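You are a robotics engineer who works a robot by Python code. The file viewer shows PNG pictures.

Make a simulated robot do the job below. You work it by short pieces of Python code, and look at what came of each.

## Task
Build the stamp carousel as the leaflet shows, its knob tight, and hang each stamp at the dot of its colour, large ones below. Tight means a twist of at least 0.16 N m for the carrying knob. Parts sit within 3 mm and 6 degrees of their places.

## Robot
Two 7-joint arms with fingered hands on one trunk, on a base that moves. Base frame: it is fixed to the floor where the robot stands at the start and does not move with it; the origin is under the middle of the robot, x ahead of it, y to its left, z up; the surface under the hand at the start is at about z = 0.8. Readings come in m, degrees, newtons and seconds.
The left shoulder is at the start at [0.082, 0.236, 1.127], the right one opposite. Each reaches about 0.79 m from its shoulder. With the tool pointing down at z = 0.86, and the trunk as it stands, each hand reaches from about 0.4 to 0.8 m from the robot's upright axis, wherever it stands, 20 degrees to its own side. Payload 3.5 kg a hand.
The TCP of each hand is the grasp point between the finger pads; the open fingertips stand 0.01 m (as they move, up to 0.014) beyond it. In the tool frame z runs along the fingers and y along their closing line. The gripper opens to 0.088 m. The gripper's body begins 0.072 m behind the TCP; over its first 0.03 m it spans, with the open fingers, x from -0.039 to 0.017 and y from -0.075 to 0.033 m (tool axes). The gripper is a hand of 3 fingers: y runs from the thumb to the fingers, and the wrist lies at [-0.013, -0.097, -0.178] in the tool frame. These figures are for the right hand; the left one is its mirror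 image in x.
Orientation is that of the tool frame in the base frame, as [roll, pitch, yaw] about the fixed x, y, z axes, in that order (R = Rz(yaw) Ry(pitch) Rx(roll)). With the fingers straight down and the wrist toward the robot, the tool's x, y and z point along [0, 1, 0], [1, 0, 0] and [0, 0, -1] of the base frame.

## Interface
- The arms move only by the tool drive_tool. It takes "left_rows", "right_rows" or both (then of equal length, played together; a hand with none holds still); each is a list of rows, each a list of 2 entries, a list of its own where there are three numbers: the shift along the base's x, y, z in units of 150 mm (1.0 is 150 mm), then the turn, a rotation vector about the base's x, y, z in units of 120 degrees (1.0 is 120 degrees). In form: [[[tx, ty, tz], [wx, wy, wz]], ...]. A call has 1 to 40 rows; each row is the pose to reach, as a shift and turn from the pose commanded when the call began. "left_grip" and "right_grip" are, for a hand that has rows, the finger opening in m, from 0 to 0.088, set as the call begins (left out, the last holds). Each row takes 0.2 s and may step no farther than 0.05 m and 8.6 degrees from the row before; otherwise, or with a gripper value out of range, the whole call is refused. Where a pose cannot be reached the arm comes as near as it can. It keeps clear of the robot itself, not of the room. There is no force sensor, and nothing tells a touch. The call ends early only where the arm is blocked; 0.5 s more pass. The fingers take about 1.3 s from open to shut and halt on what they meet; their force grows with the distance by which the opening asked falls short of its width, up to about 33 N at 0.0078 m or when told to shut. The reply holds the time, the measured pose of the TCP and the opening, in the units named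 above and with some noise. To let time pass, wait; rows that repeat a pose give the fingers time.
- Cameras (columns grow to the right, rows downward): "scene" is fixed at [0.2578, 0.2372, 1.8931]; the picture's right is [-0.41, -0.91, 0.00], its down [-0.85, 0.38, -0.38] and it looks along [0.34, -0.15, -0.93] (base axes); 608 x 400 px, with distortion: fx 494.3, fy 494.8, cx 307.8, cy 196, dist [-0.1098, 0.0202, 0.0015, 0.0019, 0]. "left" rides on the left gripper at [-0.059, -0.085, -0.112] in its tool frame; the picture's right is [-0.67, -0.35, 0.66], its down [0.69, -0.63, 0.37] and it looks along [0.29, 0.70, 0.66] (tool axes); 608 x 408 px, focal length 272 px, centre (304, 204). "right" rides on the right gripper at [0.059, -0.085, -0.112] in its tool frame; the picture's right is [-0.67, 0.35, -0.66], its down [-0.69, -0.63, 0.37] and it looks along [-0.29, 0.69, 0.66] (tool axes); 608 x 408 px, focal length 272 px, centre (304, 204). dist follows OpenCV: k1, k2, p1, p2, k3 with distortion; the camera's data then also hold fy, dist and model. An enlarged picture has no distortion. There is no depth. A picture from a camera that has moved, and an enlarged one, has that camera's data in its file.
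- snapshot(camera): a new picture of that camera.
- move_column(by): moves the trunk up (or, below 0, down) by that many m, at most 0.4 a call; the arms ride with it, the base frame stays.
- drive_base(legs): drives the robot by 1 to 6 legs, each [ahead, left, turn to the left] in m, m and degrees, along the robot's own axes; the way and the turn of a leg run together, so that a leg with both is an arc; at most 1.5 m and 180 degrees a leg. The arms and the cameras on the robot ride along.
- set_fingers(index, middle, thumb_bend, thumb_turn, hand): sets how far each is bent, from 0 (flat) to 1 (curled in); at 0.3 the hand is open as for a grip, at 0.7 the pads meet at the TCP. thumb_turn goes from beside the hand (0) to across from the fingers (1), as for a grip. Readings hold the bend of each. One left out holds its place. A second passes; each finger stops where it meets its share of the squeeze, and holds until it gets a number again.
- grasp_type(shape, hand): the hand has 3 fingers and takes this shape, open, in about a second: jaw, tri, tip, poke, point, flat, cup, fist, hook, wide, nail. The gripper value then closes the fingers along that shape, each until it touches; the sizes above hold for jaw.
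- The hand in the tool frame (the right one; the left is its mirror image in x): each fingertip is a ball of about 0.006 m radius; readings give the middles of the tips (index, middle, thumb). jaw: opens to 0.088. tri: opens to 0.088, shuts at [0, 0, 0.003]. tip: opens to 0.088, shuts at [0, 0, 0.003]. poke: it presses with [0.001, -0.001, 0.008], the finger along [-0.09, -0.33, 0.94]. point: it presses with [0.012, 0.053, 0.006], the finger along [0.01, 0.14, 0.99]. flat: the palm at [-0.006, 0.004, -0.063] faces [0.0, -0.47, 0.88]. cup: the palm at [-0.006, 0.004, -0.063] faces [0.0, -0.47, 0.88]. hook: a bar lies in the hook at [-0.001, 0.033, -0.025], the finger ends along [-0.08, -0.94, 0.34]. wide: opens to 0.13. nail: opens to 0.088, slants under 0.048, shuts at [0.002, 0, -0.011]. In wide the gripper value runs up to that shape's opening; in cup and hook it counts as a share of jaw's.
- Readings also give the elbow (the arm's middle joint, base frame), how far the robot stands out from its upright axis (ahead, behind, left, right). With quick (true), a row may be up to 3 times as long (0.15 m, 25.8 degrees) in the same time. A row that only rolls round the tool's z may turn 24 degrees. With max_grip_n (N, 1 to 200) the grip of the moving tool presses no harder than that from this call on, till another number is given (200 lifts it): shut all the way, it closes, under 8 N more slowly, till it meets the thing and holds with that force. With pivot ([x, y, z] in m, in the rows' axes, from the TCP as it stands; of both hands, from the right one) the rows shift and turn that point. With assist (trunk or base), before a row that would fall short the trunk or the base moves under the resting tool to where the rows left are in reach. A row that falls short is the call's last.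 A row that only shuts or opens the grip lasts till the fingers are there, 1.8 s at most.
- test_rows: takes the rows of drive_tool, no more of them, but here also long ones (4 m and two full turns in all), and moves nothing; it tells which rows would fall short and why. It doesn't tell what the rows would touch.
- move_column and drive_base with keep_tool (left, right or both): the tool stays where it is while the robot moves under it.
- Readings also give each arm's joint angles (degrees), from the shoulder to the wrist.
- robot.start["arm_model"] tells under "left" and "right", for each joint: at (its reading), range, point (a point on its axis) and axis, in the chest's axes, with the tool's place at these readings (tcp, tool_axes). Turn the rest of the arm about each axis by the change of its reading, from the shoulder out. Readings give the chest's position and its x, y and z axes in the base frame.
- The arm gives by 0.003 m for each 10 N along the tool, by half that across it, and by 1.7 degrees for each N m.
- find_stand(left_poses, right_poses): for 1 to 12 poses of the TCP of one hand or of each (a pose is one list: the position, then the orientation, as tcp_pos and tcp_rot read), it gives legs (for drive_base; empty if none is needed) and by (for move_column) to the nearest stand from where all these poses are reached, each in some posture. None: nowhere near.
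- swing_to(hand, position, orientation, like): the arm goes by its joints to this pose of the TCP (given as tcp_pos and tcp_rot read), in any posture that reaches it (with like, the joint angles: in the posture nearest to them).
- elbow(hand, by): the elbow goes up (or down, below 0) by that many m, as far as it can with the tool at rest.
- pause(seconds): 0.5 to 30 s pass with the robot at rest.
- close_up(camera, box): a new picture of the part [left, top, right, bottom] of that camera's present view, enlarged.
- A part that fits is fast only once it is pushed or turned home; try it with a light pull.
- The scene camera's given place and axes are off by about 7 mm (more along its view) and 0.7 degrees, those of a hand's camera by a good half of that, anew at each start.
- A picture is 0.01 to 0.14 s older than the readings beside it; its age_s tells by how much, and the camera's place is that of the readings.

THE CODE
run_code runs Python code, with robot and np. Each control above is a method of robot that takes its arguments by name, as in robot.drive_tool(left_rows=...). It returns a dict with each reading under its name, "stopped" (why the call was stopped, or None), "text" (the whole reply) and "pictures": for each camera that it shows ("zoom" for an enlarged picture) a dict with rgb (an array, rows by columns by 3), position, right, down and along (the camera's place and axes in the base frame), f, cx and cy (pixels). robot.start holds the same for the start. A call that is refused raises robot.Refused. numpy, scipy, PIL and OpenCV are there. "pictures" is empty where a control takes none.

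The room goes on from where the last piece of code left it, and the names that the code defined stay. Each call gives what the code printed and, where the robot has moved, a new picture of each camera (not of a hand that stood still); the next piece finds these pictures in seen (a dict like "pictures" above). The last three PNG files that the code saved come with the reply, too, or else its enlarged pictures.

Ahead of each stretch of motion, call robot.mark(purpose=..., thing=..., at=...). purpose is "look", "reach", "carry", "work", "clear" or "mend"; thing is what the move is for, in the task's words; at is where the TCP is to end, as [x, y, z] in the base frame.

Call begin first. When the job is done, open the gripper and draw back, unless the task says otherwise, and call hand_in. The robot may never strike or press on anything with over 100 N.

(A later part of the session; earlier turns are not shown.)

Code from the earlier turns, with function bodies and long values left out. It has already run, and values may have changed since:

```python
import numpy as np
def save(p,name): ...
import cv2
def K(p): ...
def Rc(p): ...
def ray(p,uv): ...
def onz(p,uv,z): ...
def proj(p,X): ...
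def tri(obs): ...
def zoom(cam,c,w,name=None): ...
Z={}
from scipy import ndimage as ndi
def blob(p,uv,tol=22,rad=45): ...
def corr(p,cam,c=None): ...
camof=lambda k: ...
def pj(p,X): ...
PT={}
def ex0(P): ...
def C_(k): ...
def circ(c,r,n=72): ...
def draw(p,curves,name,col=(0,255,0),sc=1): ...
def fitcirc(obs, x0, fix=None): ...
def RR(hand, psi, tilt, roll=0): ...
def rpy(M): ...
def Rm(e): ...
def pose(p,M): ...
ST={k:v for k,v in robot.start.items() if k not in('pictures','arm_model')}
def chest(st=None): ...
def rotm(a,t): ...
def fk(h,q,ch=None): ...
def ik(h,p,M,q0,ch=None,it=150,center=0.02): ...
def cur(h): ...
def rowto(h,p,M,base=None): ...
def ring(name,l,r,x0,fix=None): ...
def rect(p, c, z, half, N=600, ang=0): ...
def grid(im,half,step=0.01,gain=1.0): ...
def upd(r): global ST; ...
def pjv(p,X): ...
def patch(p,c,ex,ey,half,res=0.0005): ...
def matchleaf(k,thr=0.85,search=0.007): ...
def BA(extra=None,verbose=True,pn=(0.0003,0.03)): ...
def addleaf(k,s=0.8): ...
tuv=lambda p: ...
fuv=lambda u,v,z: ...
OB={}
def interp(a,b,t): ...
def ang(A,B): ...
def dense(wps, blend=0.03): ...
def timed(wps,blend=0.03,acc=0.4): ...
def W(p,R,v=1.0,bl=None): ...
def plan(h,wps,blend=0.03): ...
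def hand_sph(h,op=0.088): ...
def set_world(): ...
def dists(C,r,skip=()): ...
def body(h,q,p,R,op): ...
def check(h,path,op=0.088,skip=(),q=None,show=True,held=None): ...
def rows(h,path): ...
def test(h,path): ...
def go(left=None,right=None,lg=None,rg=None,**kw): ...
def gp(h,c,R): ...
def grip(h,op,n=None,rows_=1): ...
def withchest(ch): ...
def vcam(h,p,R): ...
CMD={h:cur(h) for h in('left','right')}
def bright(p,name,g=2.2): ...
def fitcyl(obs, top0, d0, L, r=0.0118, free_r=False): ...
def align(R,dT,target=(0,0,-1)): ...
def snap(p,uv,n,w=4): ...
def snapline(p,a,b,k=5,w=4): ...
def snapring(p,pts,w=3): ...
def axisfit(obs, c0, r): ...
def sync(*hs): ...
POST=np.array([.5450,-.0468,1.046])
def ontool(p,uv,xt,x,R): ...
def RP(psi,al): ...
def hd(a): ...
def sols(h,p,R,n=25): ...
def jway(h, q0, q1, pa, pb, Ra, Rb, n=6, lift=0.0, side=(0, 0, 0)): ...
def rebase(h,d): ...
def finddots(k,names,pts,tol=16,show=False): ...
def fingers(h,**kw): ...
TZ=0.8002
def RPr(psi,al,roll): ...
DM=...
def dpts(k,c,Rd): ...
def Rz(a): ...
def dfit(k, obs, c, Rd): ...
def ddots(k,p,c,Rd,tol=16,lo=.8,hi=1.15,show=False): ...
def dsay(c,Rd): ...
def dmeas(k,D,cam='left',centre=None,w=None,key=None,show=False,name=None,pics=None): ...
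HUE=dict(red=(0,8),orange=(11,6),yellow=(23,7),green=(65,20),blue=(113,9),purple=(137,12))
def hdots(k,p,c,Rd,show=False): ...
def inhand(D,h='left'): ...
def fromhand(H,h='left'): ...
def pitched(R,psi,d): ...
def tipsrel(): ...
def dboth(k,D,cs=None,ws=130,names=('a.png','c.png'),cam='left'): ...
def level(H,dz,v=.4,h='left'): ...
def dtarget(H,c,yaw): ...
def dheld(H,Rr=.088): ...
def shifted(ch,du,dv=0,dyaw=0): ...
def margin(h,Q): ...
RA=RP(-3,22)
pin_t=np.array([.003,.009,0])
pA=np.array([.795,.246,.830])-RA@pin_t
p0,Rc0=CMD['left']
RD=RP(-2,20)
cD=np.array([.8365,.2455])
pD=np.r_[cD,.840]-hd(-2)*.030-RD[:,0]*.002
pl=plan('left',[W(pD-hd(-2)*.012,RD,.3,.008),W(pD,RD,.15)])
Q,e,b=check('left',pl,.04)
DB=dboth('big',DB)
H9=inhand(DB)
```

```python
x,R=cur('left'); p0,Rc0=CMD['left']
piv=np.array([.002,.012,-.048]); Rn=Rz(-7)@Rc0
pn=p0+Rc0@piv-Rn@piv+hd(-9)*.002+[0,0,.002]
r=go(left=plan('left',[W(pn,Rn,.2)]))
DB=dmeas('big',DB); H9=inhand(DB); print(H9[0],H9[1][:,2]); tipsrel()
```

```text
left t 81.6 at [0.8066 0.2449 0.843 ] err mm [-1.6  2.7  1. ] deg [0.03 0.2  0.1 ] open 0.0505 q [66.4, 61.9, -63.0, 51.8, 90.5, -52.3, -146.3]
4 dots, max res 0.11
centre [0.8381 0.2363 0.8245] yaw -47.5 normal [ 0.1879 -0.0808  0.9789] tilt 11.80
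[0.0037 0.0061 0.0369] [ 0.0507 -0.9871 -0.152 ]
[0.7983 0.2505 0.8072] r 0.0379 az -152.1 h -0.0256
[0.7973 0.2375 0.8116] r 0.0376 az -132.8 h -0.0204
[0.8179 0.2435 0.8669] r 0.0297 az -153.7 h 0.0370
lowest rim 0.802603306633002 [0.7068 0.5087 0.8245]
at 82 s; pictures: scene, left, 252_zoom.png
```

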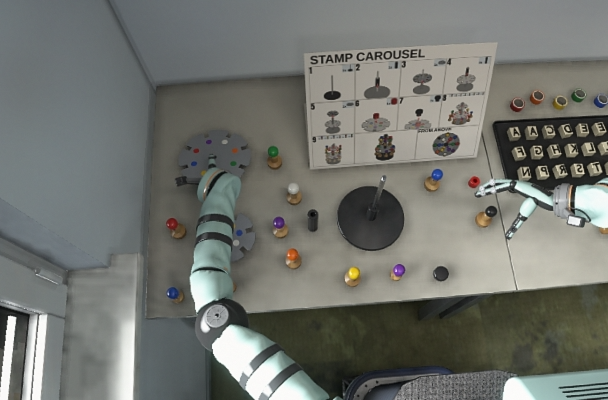

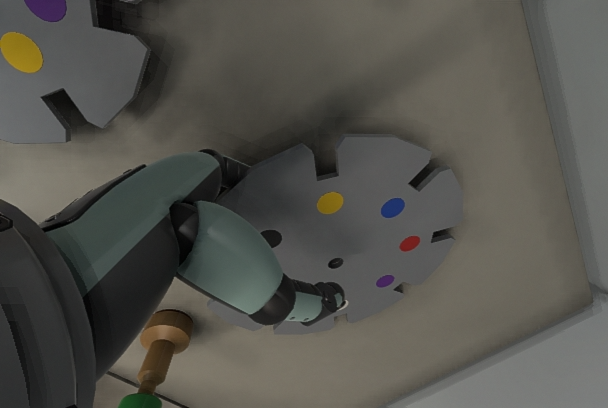

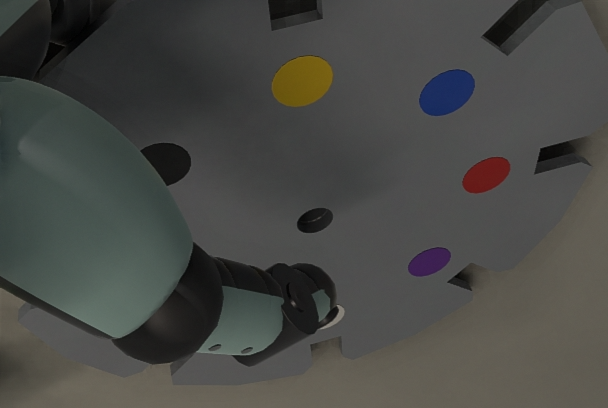

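```python
r=fingers('left',index=0.68,middle=0.68,thumb_bend=0.58)
DB=dmeas('big',DB); H9=inhand(DB); print(H9[0],H9[1][:,2]); tipsrel()
```

```text
84.9 [0.49, 0.57, 0.56, 1.0] [[-0.0045, 0.0304, 0.0035], [0.0104, 0.0196, 0.005], [-0.0013, -0.0207, 0.0023]] 0.0365
5 dots, max res 0.12
centre [0.8389 0.2363 0.8254] yaw -47.2 normal [ 0.2002 -0.0842  0.9761] tilt 12.55
[0.0022 0.0049 0.0356] [ 0.053  -0.9893 -0.1359]
[0.8015 0.2488 0.8124] r 0.0357 az -151.4 h -0.0213
[0.8042 0.2333 0.8221] r 0.0335 az -127.3 h -0.0100
[0.8171 0.2432 0.8609] r 0.0300 az -152.1 h 0.0296
lowest rim 0.8023957089239256 [0.7075 0.509  0.8254]
at 85 s; pictures: scene, left, 256_zoom.png
```

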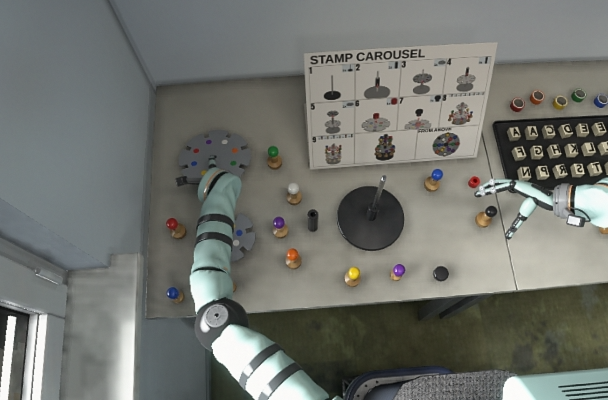

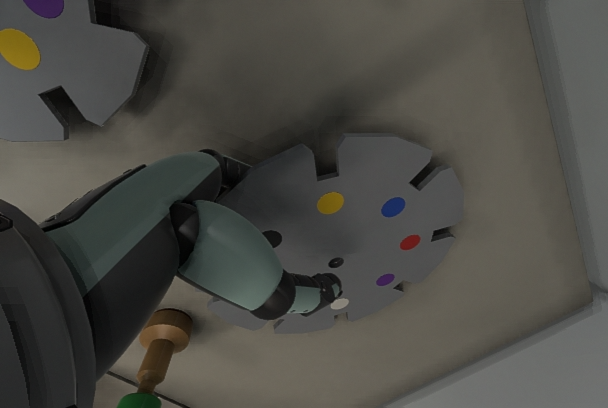

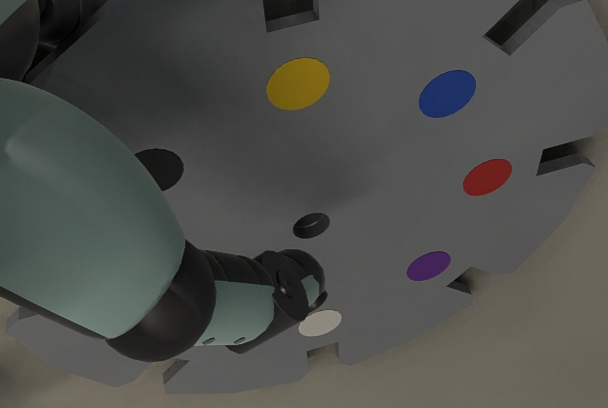

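```python
r=fingers('left',index=0.68,middle=0.68)
DB=dmeas('big',DB); H9=inhand(DB); print(H9[0],H9[1][:,2]); tipsrel()
```

```text
86.5 [0.56, 0.63, 0.56, 1.0] [[-0.0063, 0.0194, 0.0054], [0.0102, 0.0137, 0.005], [-0.0013, -0.0207, 0.0023]] 0.0257
5 dots, max res 0.15
centre [0.841  0.2368 0.8284] yaw -47.3 normal [0.2746 0.0072 0.9615] tilt 15.94
[0.0015 0.0012 0.036 ] [-0.0482 -0.996  -0.0748]
[0.8076 0.2498 0.8218] r 0.0330 az -157.1 h -0.0154
[0.8067 0.2332 0.8273] r 0.0328 az -127.6 h -0.0105
[0.8175 0.2432 0.8606] r 0.0320 az -144.9 h 0.0245
lowest rim 0.8003554676998287 [0.7092 0.5102 0.8284]
at 86 s; pictures: scene, left, 260_zoom.png
```

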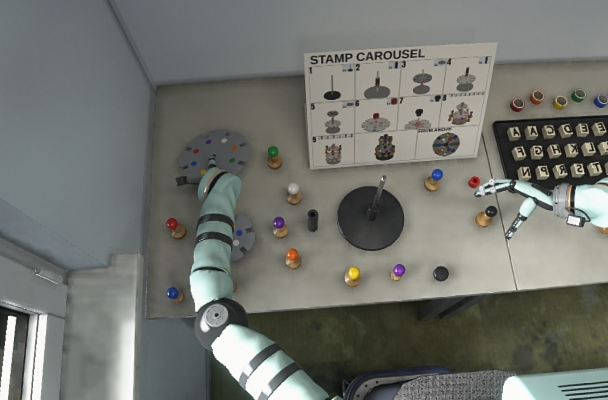

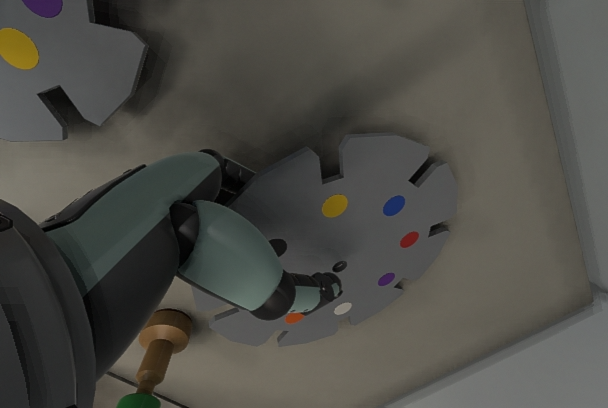

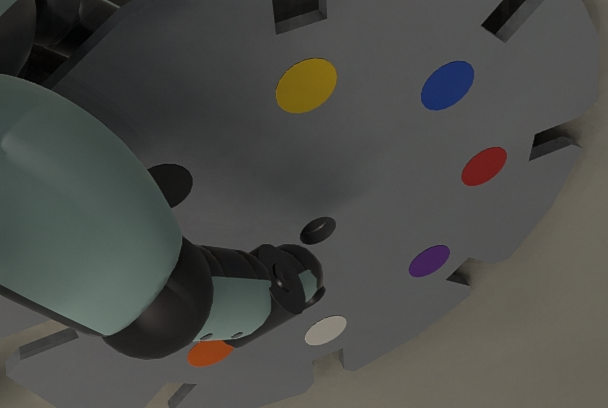

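```python
r=upd(robot.pause(seconds=0.7)); print(r['t'],ST['left_fingertips'],ST['left_bend'])
DB=dmeas('big',DB); H9=inhand(DB); print(H9[0],H9[1][:,2]); tipsrel()
Z['r24']=zoom('right',(215,130),100); bright(Z['r24'],'b.png',1.7)
```

```text
87.2 [[-0.0056, 0.0099, 0.0043], [0.0108, 0.0109, 0.0041], [-0.0013, -0.0207, 0.0023]] [0.65, 0.65, 0.56, 1.0]
5 dots, max res 0.06
centre [0.8416 0.2361 0.8303] yaw -47.9 normal [ 0.2863 -0.0733  0.9553] tilt 17.19
[ 0.002  -0.0008  0.0361] [ 0.0291 -0.9983 -0.0504]
[0.8096 0.2487 0.8311] r 0.0331 az -155.0 h -0.0093
[0.8066 0.2326 0.8303] r 0.0338 az -126.6 h -0.0098
[0.8174 0.2432 0.8606] r 0.0330 az -149.0 h 0.0215
lowest rim 0.8003536838220745 [0.7101 0.5098 0.8303]
at 87 s; pictures: scene, left, b.png
```

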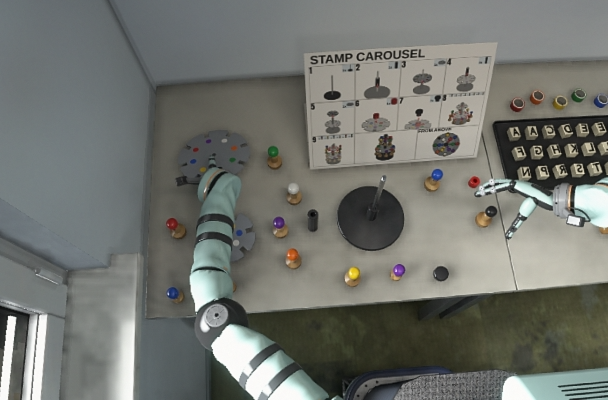

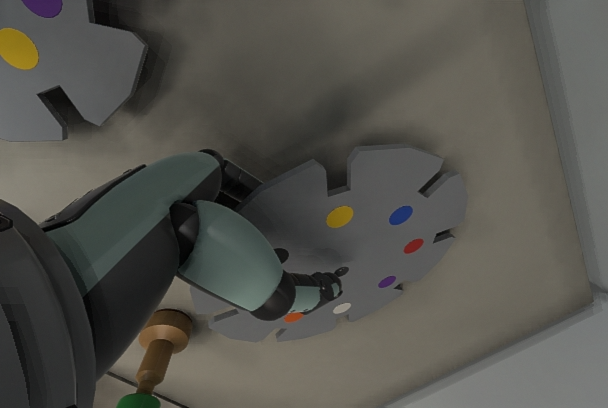

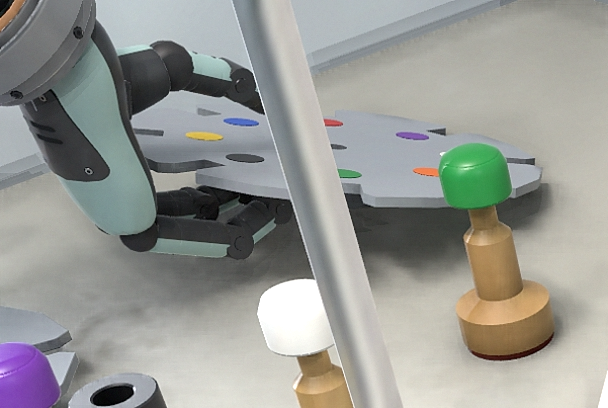

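```python
r=fingers('left',thumb_bend=0.79)
r=upd(robot.pause(seconds=0.8)); print(r['t'],ST['left_fingertips'],ST['left_bend'])
DB=dmeas('big',DB); H9=inhand(DB); print(H9[0],H9[1][:,2]); tipsrel()
robot.mark(purpose='carry',thing='large disc',at=[.54,-.012,.90])
p0,Rc0=CMD['left']; Rn=RP(-6,-5)
pl=plan('left',[W(p0+[0,0,.03],Rn,.5)]); Q,e,b=check('left',pl,.005); test('left',pl)
if b[0][1][0]>0.006 and e<.001:
    r=go(left=pl); print(ST['left_fingertips'])
    DB=dmeas('big',fromhand(H9),name='a.png'); H10=inhand(DB); print(H10[0],H10[1][:,2]); tipsrel()
    Z['r25']=zoom('right',(215,120),100); bright(Z['r25'],'b.png',1.7)
```

```text
88.8 [0.68, 0.68, 0.67, 1.0] [[-0.0053, 0.0078, 0.0039], [0.0107, 0.007, 0.005], [-0.0021, -0.0049, 0.0018]] 0.0
89.6 [[-0.0053, 0.0078, 0.0039], [0.0099, 0.0079, 0.0035], [-0.0021, -0.0049, 0.0018]] [0.68, 0.68, 0.66, 1.0]
5 dots, max res 0.13
centre [0.8424 0.2362 0.8315] yaw -47.4 normal [ 0.3114 -0.0012  0.9503] tilt 18.14
[ 0.0017 -0.0024  0.0363] [-0.0465 -0.9982 -0.0374]
[0.81   0.2484 0.8331] r 0.0336 az -155.3 h -0.0086
[0.8073 0.2334 0.8332] r 0.0341 az -129.3 h -0.0094
[0.8119 0.2449 0.8458] r 0.0346 az -148.5 h 0.0040
lowest rim 0.8002348005298917 [0.7108 0.5101 0.8315]
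left rows 8 ikerr 0.0000 0.0 q end [  55.   66.  -57.   67.   37.  -32. -107.] max step 10.0
  q min [  55.   61.  -65.   51.   37.  -50. -147.] max [  66.   66.  -57.   67.   89.  -32. -107.]
  clear [('small', (0.019, 7, 11)), ('table', (0.027, 0, 4)), ('purpleL', (0.061, 7, 15)), ('redL', (0.071, 7, 16)), ('yellowS', (0.075, 7, 22))]
every row is in reach
left t 91.4 at [0.8065 0.2431 0.8722] err mm [-1.7  0.9  0.2] deg [-0.28  0.23 -0.1 ] open 0.0002 q [53.8, 66.4, -55.6, 69.6, 37.1, -33.6, -106.6]
[[-0.0051, 0.0098, 0.0034], [0.0099, 0.0079, 0.0035], [-0.0021, -0.0063, 0.0011]]
Traceback (most recent call last):
  File "code88", line 10, in <module>
    DB=dmeas('big',fromhand(H9),name='a.png'); H10=inhand(DB); print(H10[0],H10[1][:,2]); tipsrel()
  File "code60", line 12, in dmeas
    f=ddots(k,p,c,Rd,lo=.88,hi=1.1); c,Rd,e=dfit(k,[(p,f)],c,Rd); print(len(f),'dots, max res',e); dsay(c,Rd)
                                            ~~~~^^^^^^^^^^^^^^^^
  File "code59", line 16, in dfit
    s=least_squares(res,np.zeros(6),x_scale=[.001]*3+[.01]*3,loss='soft_l1')
  File "code59", line 15, in res
    return np.concatenate(r)
           ~~~~~~~~~~~~~~^^^
ValueError: need at least one array to concatenate
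at 91 s; pictures: scene, left, a.png
```

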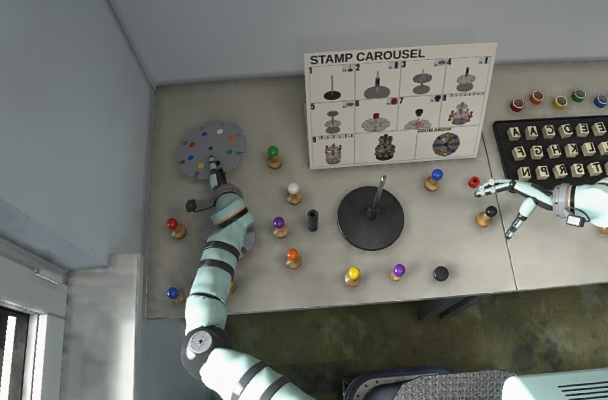

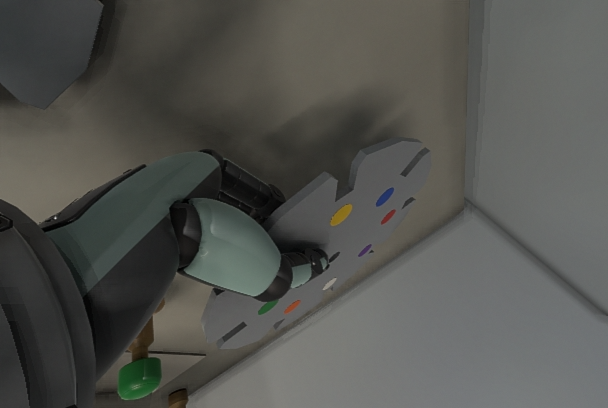

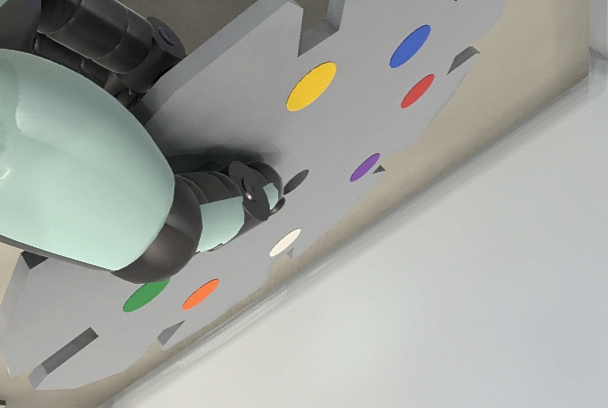

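```python
def cands(p,n):
    hsv=cv2.cvtColor(cv2.GaussianBlur(p['rgb'],(3,3),0),cv2.COLOR_RGB2HSV).astype(int)
    h0,dh=(179,6) if n=='red' else HUE[n]
    m=(np.abs((hsv[...,0]-h0+90)%180-90)<=dh)&(hsv[...,1]>95)&(hsv[...,2]>22)
    lab,nl=ndi.label(m); out=[]
    for i,sl in enumerate(ndi.find_objects(lab)):
        yy,xx=np.nonzero(ndi.binary_fill_holes(lab[sl]==i+1))
        if len(xx)<25 or sl[0].start==0 or sl[1].start==0 or sl[0].stop==m.shape[0] or sl[1].stop==m.shape[1]: continue
        out.append((np.array([xx.mean()+sl[1].start,yy.mean()+sl[0].start])+.5,len(xx)))
    return out
def rdots(k,p,c,Rd,lo,hi,far):
    out={}
    for n,X in zip(DM[k]['cols'],dpts(k,c,Rd)):
        if n not in HUE: continue
        ring=pjv(p,X+circ([0,0,0],.0074,24)@Rd.T); A=abs(cv2.contourArea(ring.astype(np.float32))); uv=pjv(p,X[None])[0]; rad=np.linalg.norm(ring-uv,axis=1).max()
        C=[(np.linalg.norm(q-uv),q) for q,a in cands(p,n) if lo<a/A<hi and np.linalg.norm(q-uv)<far*rad]
        if C: out[n]=min(C,key=lambda a:a[0])[1]+(uv-cv2.fitEllipse(ring.astype(np.float32))[0])
    return out
def dview(k,D,cam):
    full=corr(robot.snapshot(camera=cam)['pictures'][cam],cam); uv=np.clip(pjv(full,dpts(k,*D)),0,[608,408]); lo,hi=uv.min(0),uv.max(0)
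    pad=50 if cam!='scene' else 45
    return corr(zoom(cam,(lo+hi)/2,min(600,max(102,(hi[0]-lo[0])*1.2+pad,((hi[1]-lo[1])*1.2+pad)*1.5))),cam)
def dm2(k,D,cams=('left',),names=None,rough=True):
    P=[dview(k,D,c) for c in cams]; c,Rd=D
    if names:
        for p,n in zip(P,names): bright(p,n,1.6)
    for lo,hi,far in([(.3,3,9)] if rough else [])+[(.7,1.35,2.5),(.8,1.25,1)]:
        F=[rdots(k,p,c,Rd,lo,hi,far) for p in P]
        if sum(map(len,F))<4: print('too few dots',[list(f) for f in F]); continue
        c,Rd,e=dfit(k,list(zip(P,F)),c,Rd)
    print([len(f) for f in F],'res',e,end=' '); dsay(c,Rd); return c,Rd
DB=dm2('big',fromhand(H9),('scene',)); DB=dm2('big',DB,('left',),rough=False); H10=inhand(DB); print(H10[0],H10[1][:,2]); tipsrel()
Z['r25']=zoom('right',(215,120),100); bright(Z['r25'],'b.png',1.7)
```

```text
[6] res 0.06 centre [0.8436 0.2367 0.8634] yaw -44.1 normal [0.241  0.0765 0.9675] tilt 14.65
[6] res 0.93 centre [0.8436 0.2371 0.865 ] yaw -44.2 normal [0.2454 0.0758 0.9664] tilt 14.88
[0.002  0.0103 0.0368] [-0.0964 -0.9438  0.3161]
[0.8112 0.2477 0.8627] r 0.0328 az -156.3 h -0.0094
[0.8096 0.2328 0.8647] r 0.0331 az -129.8 h -0.0090
[0.8073 0.2452 0.8786] r 0.0393 az -147.4 h 0.0048
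lowest rim 0.8385228460848945 [0.7116 0.5113 0.865 ]
at 91 s; pictures: b.png
```

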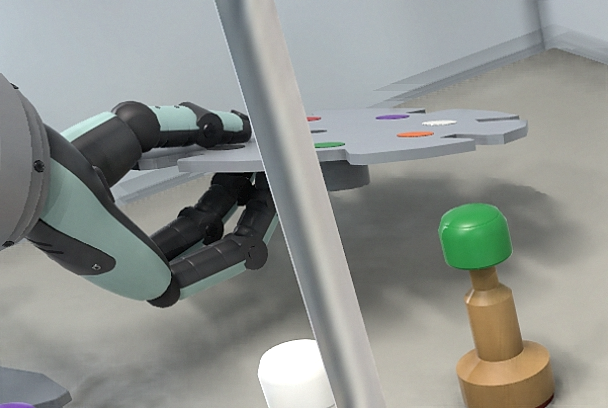

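```python
for i in range(2):
    r=upd(robot.pause(seconds=1.5)); print(r['t'],ST['left_fingertips'])
    DB=dm2('big',DB,('left',),rough=False); H11=inhand(DB); print(H11[0],H11[1][:,2],ang(H10[1],H11[1]))
for yaw in(-80,-95,-110,-125):
    a=W(*dtarget(H11,POST+[0,0,.05],yaw)); b_=W(*dtarget(H11,np.r_[POST[:2],.898],yaw))
    z=a[1][:,2]; print('yaw',yaw,'psi',np.degrees(np.arctan2(z[1],z[0])))
    pl=plan('left',[W(*dtarget(H11,[.82,.23,.95],-44)),W(*dtarget(H11,fuv(.58,.38,1.09),-60)),a],blend=.06)
    Q,e,b=check('left',pl,.005,held=dheld(H11)); p2=timed([a,b_]); check('left',p2,.005,skip=('sl2','post'),held=dheld(H11),q=Q[-1])
```

```text
92.9 [[-0.0051, 0.0098, 0.0034], [0.0099, 0.0079, 0.0035], [-0.0021, -0.0063, 0.0011]]
[5] res 0.04 centre [0.8462 0.2365 0.8651] yaw -44.1 normal [0.2339 0.0708 0.9697] tilt 14.15
[0.0021 0.011  0.0389] [-0.097  -0.9451  0.312 ] 0.24834744300375836
94.4 [[-0.0051, 0.0098, 0.0034], [0.0099, 0.0079, 0.0035], [-0.0021, -0.0063, 0.0011]]
[6] res 0.98 centre [0.8453 0.2368 0.8656] yaw -44.1 normal [0.2355 0.0703 0.9693] tilt 14.23
[0.0019 0.0104 0.038 ] [-0.0966 -0.9446  0.3136] 0.15811682008445227
yaw -80 psi -43.96027486403885
left rows 14 ikerr 0.0000 0.0 q end [ 61.  73. -43. 141.  45. -75. -93.] max step 10.0
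  q min [  42.   66.  -55.   70.   19.  -75. -105.] max [ 61.  98. -37. 141.  45. -34. -89.]
  clear [('small', (0.023, 0, 11)), ('table', (0.037, 0, 9)), ('post', (0.043, 13, 1)), ('greenL', (0.048, 0, 45)), ('sill', (0.056, 3, 18))]
left rows 7 ikerr 0.0000 0.0 q end [ 36.  59. -55. 126.  -1. -58. -91.] max step 11.0
  q min [ 36.  59. -55. 126.  -1. -75. -93.] max [ 59.  72. -44. 141.  43. -58. -91.]
  clear [('yellowL', (-0.016, 5, 11)), ('yellowL_f', (0.017, 6, 11)), ('base', (0.028, 6, 9)), ('sl1', (0.037, 6, 36)), ('table', (0.037, 6, 11))]
yaw -95 psi -58.96027486403886
left rows 14 ikerr 0.0000 0.0 q end [  59.   85.  -45.  135.   46.  -39. -115.] max step 10.0
  q min [  42.   66.  -55.   70.   19.  -48. -115.] max [ 59.  99. -37. 135.  46. -34. -89.]
  clear [('small', (0.023, 0, 11)), ('table', (0.037, 0, 9)), ('post', (0.043, 13, 1)), ('greenL', (0.048, 0, 45)), ('sill', (0.057, 3, 18))]
left rows 7 ikerr 0.0000 0.0 q end [  31.   64.  -46.  120.    4.  -27. -115.] max step 9.0
  q min [  31.   64.  -46.  120.    4.  -38. -115.] max [  57.   85.  -45.  134.   43.  -27. -113.]
  clear [('yellowL', (-0.007, 6, 13)), ('yellowL_f', (0.02, 6, 11)), ('base', (0.028, 6, 9)), ('sl1', (0.037, 6, 37)), ('table', (0.037, 6, 11))]
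yaw -110 psi -73.96027486403884
left rows 15 ikerr 0.0001 0.0 q end [ 113.   93. -112.  124.   72.    5. -162.] max step 30.0
  q min [  42.   66. -112.   70.   19.  -48. -171.] max [113. 101. -37. 128.  83.   5. -89.]
  clear [('small', (0.023, 0, 11)), ('table', (0.037, 0, 9)), ('post', (0.043, 14, 1)), ('greenL', (0.048, 0, 45)), ('sill', (0.056, 3, 18))]
left rows 7 ikerr 0.0000 0.0 q end [  43.   72.  -59.  111.   42.    2. -161.] max step 26.0
  q min [  43.   72. -104.  111.   42.   -4. -168.] max [ 105.   93.  -58.  124.   75.    3. -161.]
  clear [('orangeL', (0.016, 6, 14)), ('yellowL', (0.025, 5, 11)), ('base', (0.028, 6, 9)), ('sl1', (0.037, 5, 11)), ('table', (0.037, 6, 11))]
yaw -125 psi -88.96027486403887
left rows 17 ikerr 0.0000 0.0 q end [ 126.   85. -131.  109.   23.   35. -131.] max step 51.0
  q min [  42.   66. -135.   70.   19.  -48. -156.] max [129. 102. -38. 125.  70.  35. -89.]
  clear [('small', (0.023, 0, 11)), ('table', (0.037, 0, 9)), ('post', (0.043, 16, 1)), ('greenL', (0.048, 0, 45)), ('sill', (0.056, 3, 18))]
left rows 7 ikerr 0.0000 0.0 q end [  79.   73. -105.   97.   31.   35. -159.] max step 10.0
  q min [  79.   73. -129.   97.   23.   33. -159.] max [ 123.   85. -105.  109.   32.   35. -132.]
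  clear [('orangeL', (-0.002, 6, 14)), ('sl1', (0.004, 6, 11)), ('base', (0.028, 6, 9)), ('purpleL', (0.036, 6, 14)), ('table', (0.037, 6, 11))]
at 94 s; pictures: scene, left, 283_zoom.png, 286_zoom.png
```

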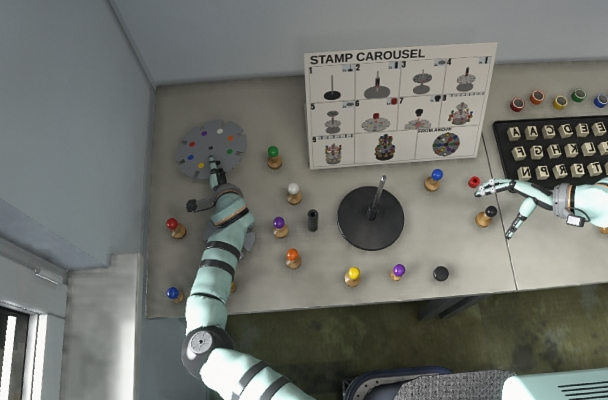

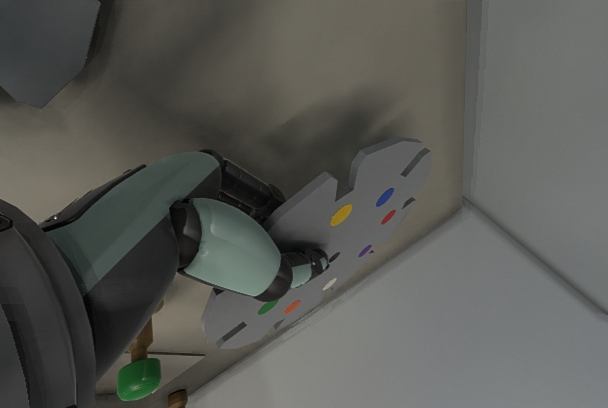

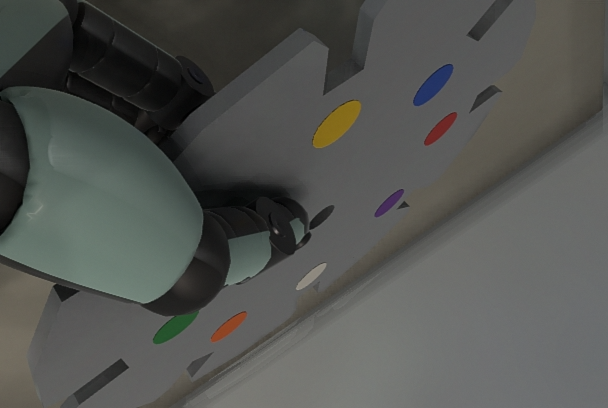

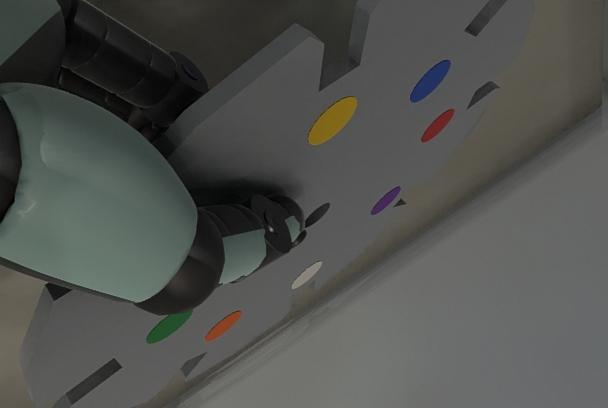

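```python
HUE.pop('green',None); DB=dm2('big',DB,('left',),rough=False); H11=inhand(DB); print(H11[0]); HUE['green']=(65,20)
PIN=np.array([.001,.002,.003])
def repitch(w,d,piv=PIN):
    p,R=w[:2]; z=R[:,2]; Rn=pitched(R,np.degrees(np.arctan2(z[1],z[0])),d); return W(p+R@piv-Rn@piv,Rn,w[2])
for yaw in(-96,-102):
    a=W(*dtarget(H11,POST+[0,0,.045],yaw)); m=W(*dtarget(H11,np.r_[POST[:2],1.01],yaw)); b_=repitch(W(*dtarget(H11,np.r_[POST[:2],.898],yaw)),15)
    pl=plan('left',[W(*dtarget(H11,[.825,.23,.95],-44)),W(*dtarget(H11,fuv(.58,.38,1.09),-60)),a],blend=.06)
    Q,e,b=check('left',pl,.005,held=dheld(H11)); p2=timed([a,m,b_]); check('left',p2,.005,skip=('sl2','post'),q=Q[-1]); test('left',pl+p2)
```

```text
[5] res 0.09 centre [0.8463 0.2364 0.865 ] yaw -44.2 normal [0.2335 0.0714 0.9697] tilt 14.14
[0.0021 0.011  0.039 ]
left rows 14 ikerr 0.0000 0.0 q end [  58.   86.  -46.  134.   45.  -36. -116.] max step 10.0
  q min [  42.   66.  -55.   69.   19.  -48. -116.] max [ 58. 100. -37. 134.  45. -34. -89.]
  clear [('small', (0.023, 0, 11)), ('table', (0.037, 0, 9)), ('post', (0.04, 13, 1)), ('greenL', (0.049, 0, 45)), ('sill', (0.057, 3, 18))]
left rows 7 ikerr 0.0000 0.0 q end [  49.   73.  -60.  124.   33.  -38. -121.] max step 8.0
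  q min [  46.   73.  -60.  124.   28.  -38. -121.] max [  57.   85.  -45.  134.   43.  -35. -114.]
  clear [('yellowL', (-0.002, 6, 11)), ('yellowL_f', (0.044, 6, 11)), ('base', (0.046, 6, 7)), ('table', (0.058, 6, 9)), ('sill', (0.058, 3, 18))]
every row is in reach
left rows 14 ikerr 0.0000 0.0 q end [  63.   90.  -53.  130.   51.  -23. -129.] max step 10.0
  q min [  42.   66.  -55.   70.   19.  -48. -129.] max [ 63. 100. -37. 131.  51. -23. -89.]
  clear [('small', (0.024, 0, 11)), ('table', (0.037, 0, 9)), ('post', (0.04, 13, 1)), ('greenL', (0.049, 0, 45)), ('sill', (0.057, 3, 18))]
left rows 7 ikerr 0.0000 0.0 q end [  55.   76.  -67.  121.   37.  -26. -131.] max step 8.0
  q min [  49.   76.  -67.  121.   33.  -26. -131.] max [  61.   89.  -50.  130.   48.  -22. -124.]
  clear [('yellowL', (0.01, 6, 11)), ('base', (0.046, 6, 7)), ('yellowL_f', (0.048, 6, 11)), ('sl1', (0.052, 5, 9)), ('orangeL', (0.058, 6, 11))]
every row is in reach
at 94 s; pictures: scene, 289_zoom.png
```

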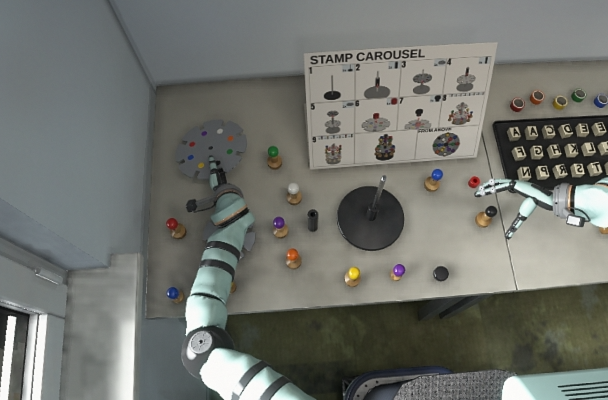

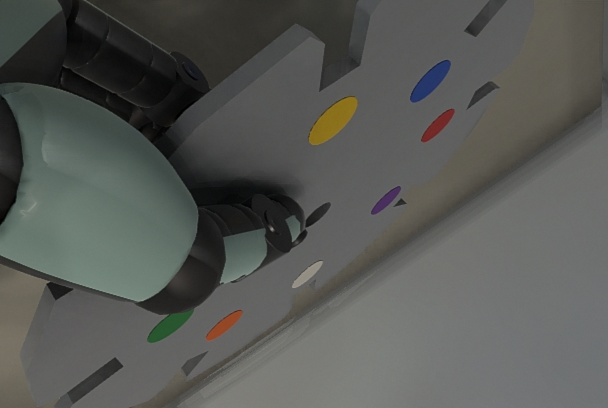

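```python
a=W(*dtarget(H11,POST+[0,0,.042],-103),.7)
pl=plan('left',[W(*dtarget(H11,[.825,.23,.95],-44),.6),W(*dtarget(H11,fuv(.58,.38,1.10),-60),.8),a],blend=.06)
Q,e,b=check('left',pl,.005,held=dheld(H11))
if b[0][1][0]>0.01 and e<.001:
    r=go(left=pl); print(ST['left_fingertips'])
    DB=dm2('big',fromhand(H11),('left',),names=['a.png']); H12=inhand(DB); print(H12[0],H12[1][:,2])
    Z['r26']=zoom('right',(195,70),200); bright(Z['r26'],'b.png',1.4)
    Z['s26']=zoom('scene',(385,172),130); bright(Z['s26'],'c.png',1.4)
```

```text
left rows 18 ikerr 0.0000 0.0 q end [  64.   90.  -54.  130.   52.  -20. -132.] max step 8.0
  q min [  43.   66.  -55.   70.   19.  -48. -132.] max [ 64. 101. -37. 131.  52. -20. -90.]
  clear [('small', (0.024, 0, 11)), ('table', (0.037, 0, 9)), ('post', (0.038, 17, 1)), ('greenL', (0.049, 0, 45)), ('sill', (0.057, 4, 18))]
left t 98.5 at [ 0.5284 -0.0082  1.0903] err mm [-1.6  0.9  3.8] deg [ 0.08 -0.3  -0.06] open 0.0005 q [63.4, 90.8, -53.0, 130.6, 52.0, -20.9, -131.5]
[[-0.0051, 0.0098, 0.0034], [0.0099, 0.0079, 0.0035], [-0.0021, -0.0063, 0.0011]]
[6] res 0.57 centre [ 0.5417 -0.0435  1.0897] yaw -103.1 normal [ 0.0137 -0.0022  0.9999] tilt 0.80
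[0.0028 0.0121 0.0356] [-0.1143 -0.9407  0.3193]
at 98 s; pictures: scene, left, a.png, b.png, c.png
```

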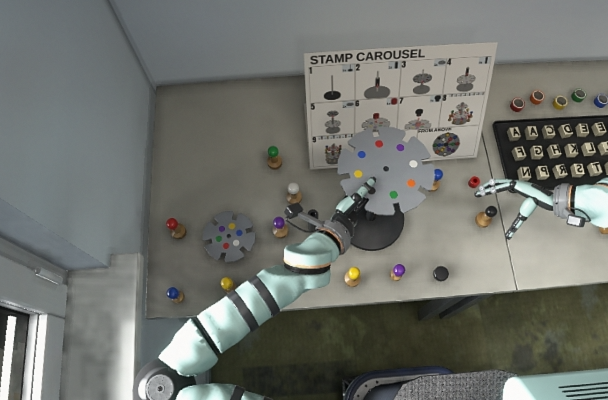

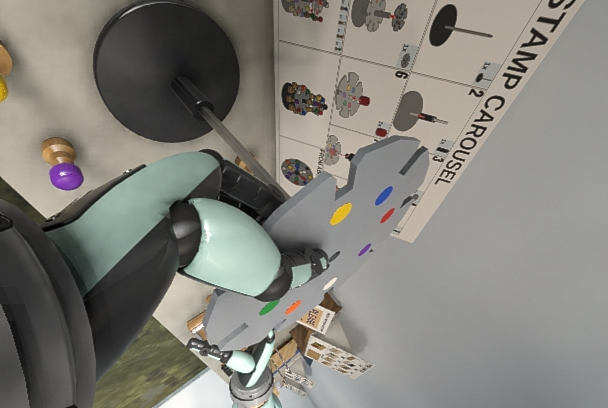

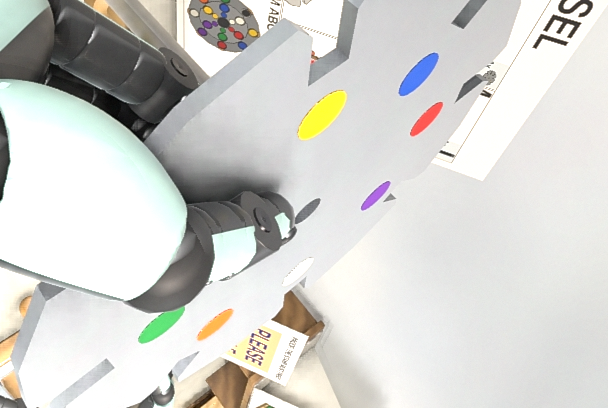

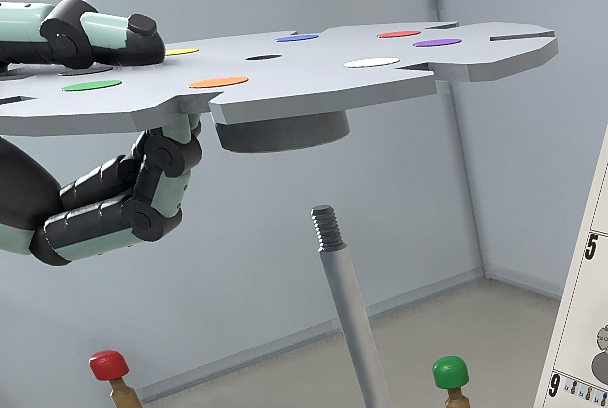

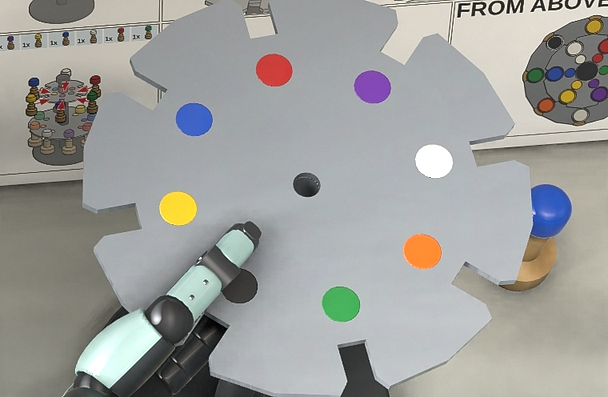

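```python
pr_=C_('r26'); ps_=C_('s26'); pl_=dview('big',DB,'left')
fr=rdots('big',pr_,*DB,.5,1.6,2); fs=rdots('big',ps_,*DB,.8,1.2,2); fl=rdots('big',pl_,*DB,.9,1.2,2); fl.pop('green',None)
print(len(fr),len(fs),len(fl))
for nm,ob in(('R+S',[(pr_,fr),(ps_,fs)]),('R+L',[(pr_,fr),(pl_,fl)]),('S',[(ps_,fs)]),('L',[(pl_,fl)]),('all',[(pr_,fr),(ps_,fs),(pl_,fl)])):
    c,Rd,e=dfit('big',ob,*DB); print(nm,e,c-Rd[:,2]*.021,end=' '); dsay(c,Rd)
DB=(c,Rd)
Z['l26']=zoom('left',(225,135),130,'a.png'); pl2=C_('l26')
print(proj(pl2,[np.r_[POST[:2],z] for z in(.89,.92,.95,.98)]))
sr=snapline(pr_,(324,268),(358,370))+snapline(pr_,(351,262),(375,340))
print('post by right',axisfit([(pr_,sr)],POST,.005))
print('post top R+S(t0)',tri([(pr_,(321.5,208)),(C_('s_post'),(352.5,44))]))
```

```text
5 6 5
R+S 5.02 [ 0.5429 -0.0431  1.068 ] centre [ 0.5431 -0.0431  1.089 ] yaw -103.0 normal [ 0.0111 -0.0029  0.9999] tilt 0.66
R+L 4.86 [ 0.5418 -0.0445  1.0683] centre [ 0.542  -0.0445  1.0893] yaw -103.1 normal [ 0.0119 -0.0021  0.9999] tilt 0.69
S 0.06 [ 0.543  -0.0431  1.067 ] centre [ 0.5431 -0.0432  1.088 ] yaw -103.0 normal [ 0.0081 -0.0032  1.    ] tilt 0.50
L 0.09 [ 0.5416 -0.0442  1.0685] centre [ 0.5419 -0.0442  1.0895] yaw -103.2 normal [ 0.0135 -0.0003  0.9999] tilt 0.78
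all 5.89 [ 0.542  -0.0437  1.0683] centre [ 0.5423 -0.0437  1.0893] yaw -103.1 normal [ 0.0123 -0.0033  0.9999] tilt 0.73
[[231.5601 106.2077]
 [294.8423 175.5979]
 [365.236  252.7861]
 [444.0114 339.165 ]]
post by right (array([ 0.3201, -0.274 , -0.    ]), np.float64(0.0))
post top R+S(t0) (array([ 0.545 , -0.0466,  1.0459]), [0.0004689148642824193, 0.0004689148642825414])
at 98 s; pictures: a.png
```

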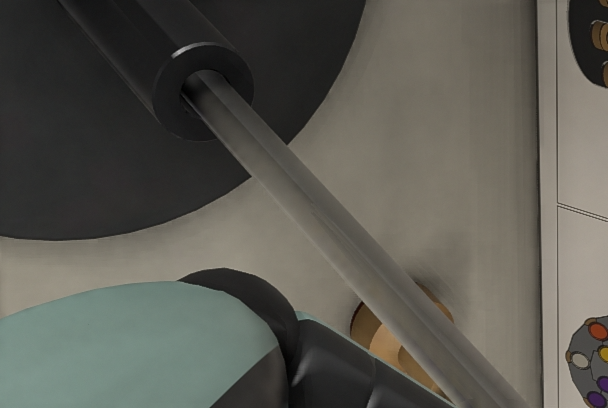

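```python
sl=snapline(pl2,(225,145),(330,275))+snapline(pl2,(255,108),(400,266))+snapline(pl2,(345,293),(440,402),3)
pa,e=axisfit([(pr_,sr),(pl2,sl)],POST,.005); print('post R+L',pa,e)
c,Rd,e=dfit('big',[(pr_,fr),(pl_,fl)],*DB); hb=c-Rd[:,2]*.021; print('offset R+L',pa[:2]-hb[:2])
c2,Rd2,e=dfit('big',[(ps_,fs)],*DB); print('offset S',PT['posttop'][:2]-(c2-Rd2[:,2]*.021)[:2])
# hub's lower rim in the right picture
hubpts=snapring(pr_,[(226,150),(245,153),(275,152),(305,147),(330,141),(346,134)])
sides=snapline(pr_,(216,126),(220,143),3)+snapline(pr_,(346,113),(349,128),3)
o=pr_['position']; v=np.r_[pa[:2],0]-np.r_[o[:2],0]; v/=np.linalg.norm(v); lat_=np.array([-v[1],v[0],0])
def latoff(pts):
    out=[]
    for uv in pts:
        o,d=ray(pr_,uv); n=np.cross([0,0,1],d); n/=np.linalg.norm(n); out.append((o[:2]-pa[:2])@n[:2])
    return np.array(out)
print(lat_,latoff(sides)*1000,latoff(sr)*1000,(hb[:2]-pa[:2])@lat_[:2]*1000)
```

```text
post R+L [ 0.5432 -0.0491  0.005 ] 2.01
offset R+L [ 0.0015 -0.0046]
offset S [ 0.0021 -0.0036]
[-0.7099  0.7043  0.    ] [ 23.6372  23.8101  23.8461 -15.2753 -15.2915 -15.1984] [ 5.0032  4.8755  4.8444  4.778   4.7767 -4.8844 -4.8565 -4.8951 -4.8776 -4.9298] 4.293693951715902
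at 98 s; pictures: none, as the robot has not moved
```

```python
p0,Rc0=CMD['left']; x,R=cur('left'); H12=inhand((c,Rd)); hbT=(hb-x)@R
Rn=align(Rc0,R.T@np.array([.011,-.002,1.])/np.linalg.norm([.011,-.002,1.]),Rc0@R.T@np.array([0,0,1.]))
pn=p0+Rc0@hbT-Rn@hbT+[.0020,-.0039,-.0185]
r=go(left=plan('left',[W(pn,Rn,.2)]))
def bigoff():
    global DB
    pr_=corr(zoom('right',(195,70),200),'right'); ps_=corr(zoom('scene',(385,174),130),'scene'); bright(pr_,'b.png',1.4)
    D=fromhand(H12); fs=rdots('big',ps_,*D,.8,1.2,2); fr=rdots('big',pr_,*D,.5,1.6,2); pl_=dview('big',D,'left'); fl=rdots('big',pl_,*D,.9,1.2,2); fl.pop('green',None)
    c2,Rd2,e=dfit('big',[(ps_,fs)],*D); oS=PT['posttop'][:2]-(c2-Rd2[:,2]*.021)[:2]
    c,Rd,e=dfit('big',[(pr_,fr),(pl_,fl)],*D); hb=c-Rd[:,2]*.021; oR=pa[:2]-hb[:2]; DB=(c,Rd)
    print('S',oS*1000,'RL',oR*1000,'hub z',hb[2],'n',Rd[:,2],Rd2[:,2]); return oS,oR,hb
oS,oR,hb=bigoff()
```

```text
left t 99.7 at [ 0.5305 -0.0123  1.0699] err mm [-1.3  0.7  2.1] deg [-0.09 -0.02 -0.  ] open 0.0005 q [58.7, 87.7, -51.1, 129.6, 45.9, -21.1, -129.4]
S [-0.4075  0.2583] RL [-2.1885 -1.1389] hub z 1.0491830082418951 n [0.0047 0.0009 1.    ] [0.006  0.0031 1.    ]
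at 100 s; pictures: scene, left, b.png
```

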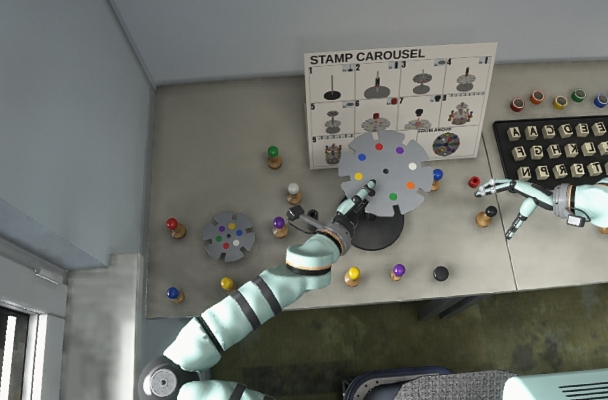

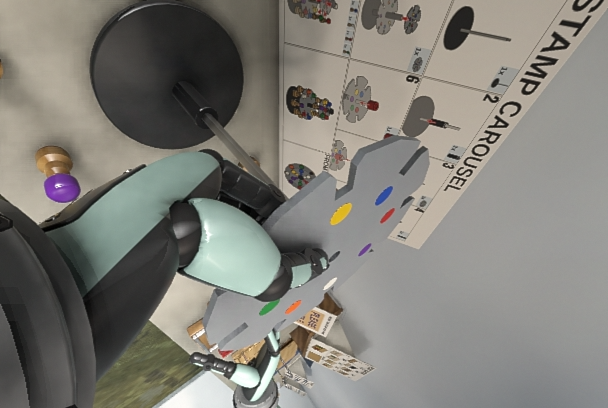

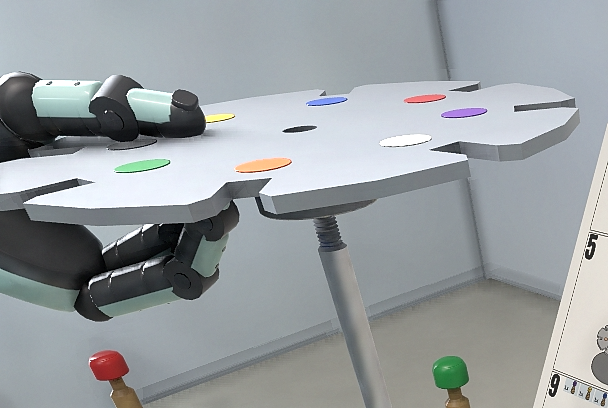

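```python
p0,Rc0=CMD['left']
r=go(left=plan('left',[W(p0+[-.0008,0,-.002],Rc0,.1,.001),W(p0+[-.0008,0,-.018],Rc0,.08),W(p0+[-.0008,0,-.032],Rc0,.15)])); print(ST['left_fingertips'])
oS,oR,hb=bigoff(); H13=inhand(DB); print(H13[0],H13[1][:,2])
```

```text
left t 101.6 at [ 0.5294 -0.0123  1.0377] err mm [-1.6  0.7  1.9] deg [-0.09 -0.02 -0.  ] open 0.0005 q [51.4, 84.0, -48.6, 128.8, 37.9, -21.1, -127.4]
[[-0.0051, 0.0098, 0.0034], [0.0099, 0.0079, 0.0035], [-0.0021, -0.0063, 0.0011]]
S [0.5132 0.3227] RL [-1.8251 -1.8691] hub z 1.0161046489830514 n [0.0077 0.0024 1.    ] [0.0044 0.002  1.    ]
[0.0004 0.0128 0.0361] [-0.1142 -0.9407  0.3195]
at 102 s; pictures: scene, left, b.png
```

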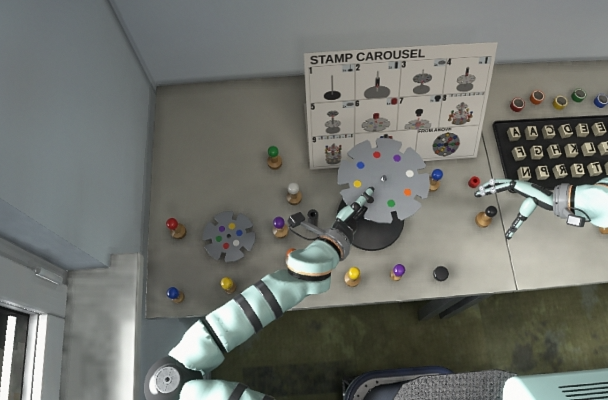

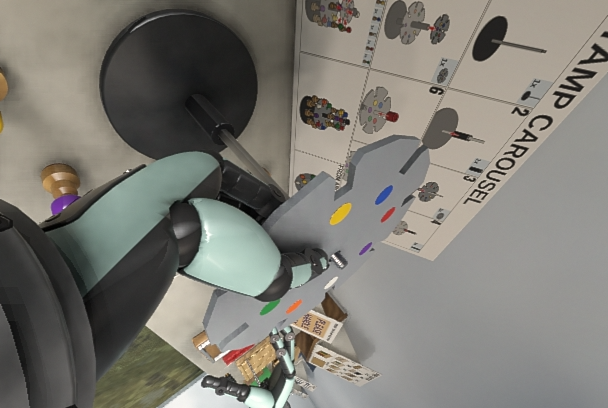

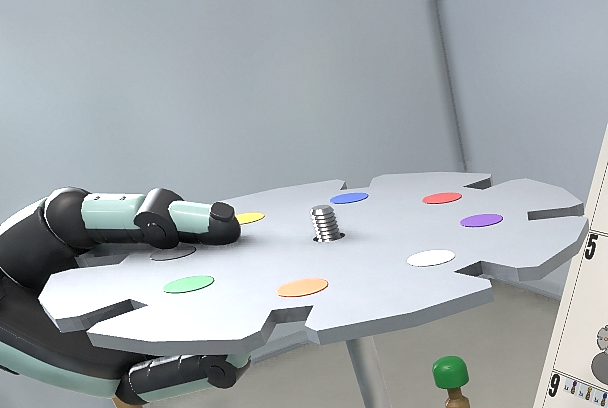

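```python
p0,Rc0=CMD['left']; p0=p0+[.0004,.0002,0]
def about_post(w,d):
    p,R=w[:2]; c=np.r_[POST[:2]+[.0016,-.0007],0]; return W(c+Rz(d)@(p-c),Rz(d)@R,w[2])
w1=W(p0+[0,0,-.04],Rc0,.35); w2=about_post(repitch(W(p0+[0,0,-.11],Rc0,.35),11),-3); w3=about_post(repitch(W(p0+[0,0,-.138],Rc0,.2),15),-5)
pl=plan('left',[w1,w2]); Q,e,b=check('left',plan('left',[w1,w2,w3]),.005,skip=('sl2','post')); test('left',pl)
if b[0][1][0]>0.01 and e<.001:
    r=go(left=pl); print(ST['left_fingertips'])
    DB=dm2('big',(np.r_[POST[:2],.927],Rz(-106)),('scene','left'),names=['c.png','a.png']); H13=inhand(DB); print(H13[0],H13[1][:,2]); tipsrel()
```

```text
left rows 11 ikerr 0.0000 0.0 q end [  66.   78.  -80.  117.   38.  -14. -138.] max step 5.0
  q min [  47.   78.  -80.  117.   31.  -20. -138.] max [  66.   83.  -49.  127.   38.  -14. -127.]
  clear [('yellowL', (0.023, 10, 11)), ('sl1', (0.041, 10, 9)), ('base', (0.047, 10, 7)), ('orangeL', (0.048, 10, 13)), ('yellowL_f', (0.056, 10, 11))]
every row is in reach
left t 103.8 at [ 0.5318 -0.0115  0.9286] err mm [-1.5  0.8  2.2] deg [-0.3   0.1  -0.11] open 0.0 q [56.9, 79.7, -66.8, 121.2, 38.6, -17.6, -137.0]
[[-0.0051, 0.0098, 0.0034], [0.0099, 0.0069, 0.0023], [-0.0018, -0.0056, 0.0014]]
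[6, 6] res 0.79 centre [ 0.5449 -0.0468  0.9278] yaw -105.6 normal [ 0.0315 -0.0389  0.9987] tilt 2.87
[0.0003 0.0059 0.0372] [-0.1235 -0.9756  0.1816]
[ 0.5391 -0.0138  0.92  ] r 0.0332 az -154.9 h -0.0093
[ 0.5244 -0.0177  0.921 ] r 0.0352 az -129.3 h -0.0085
[ 0.5331 -0.0117  0.9345] r 0.0373 az -145.8 h 0.0050
lowest rim 0.919372493012045 [0.528  0.1424 0.9278]
at 104 s; pictures: scene, left, c.png, a.png
```

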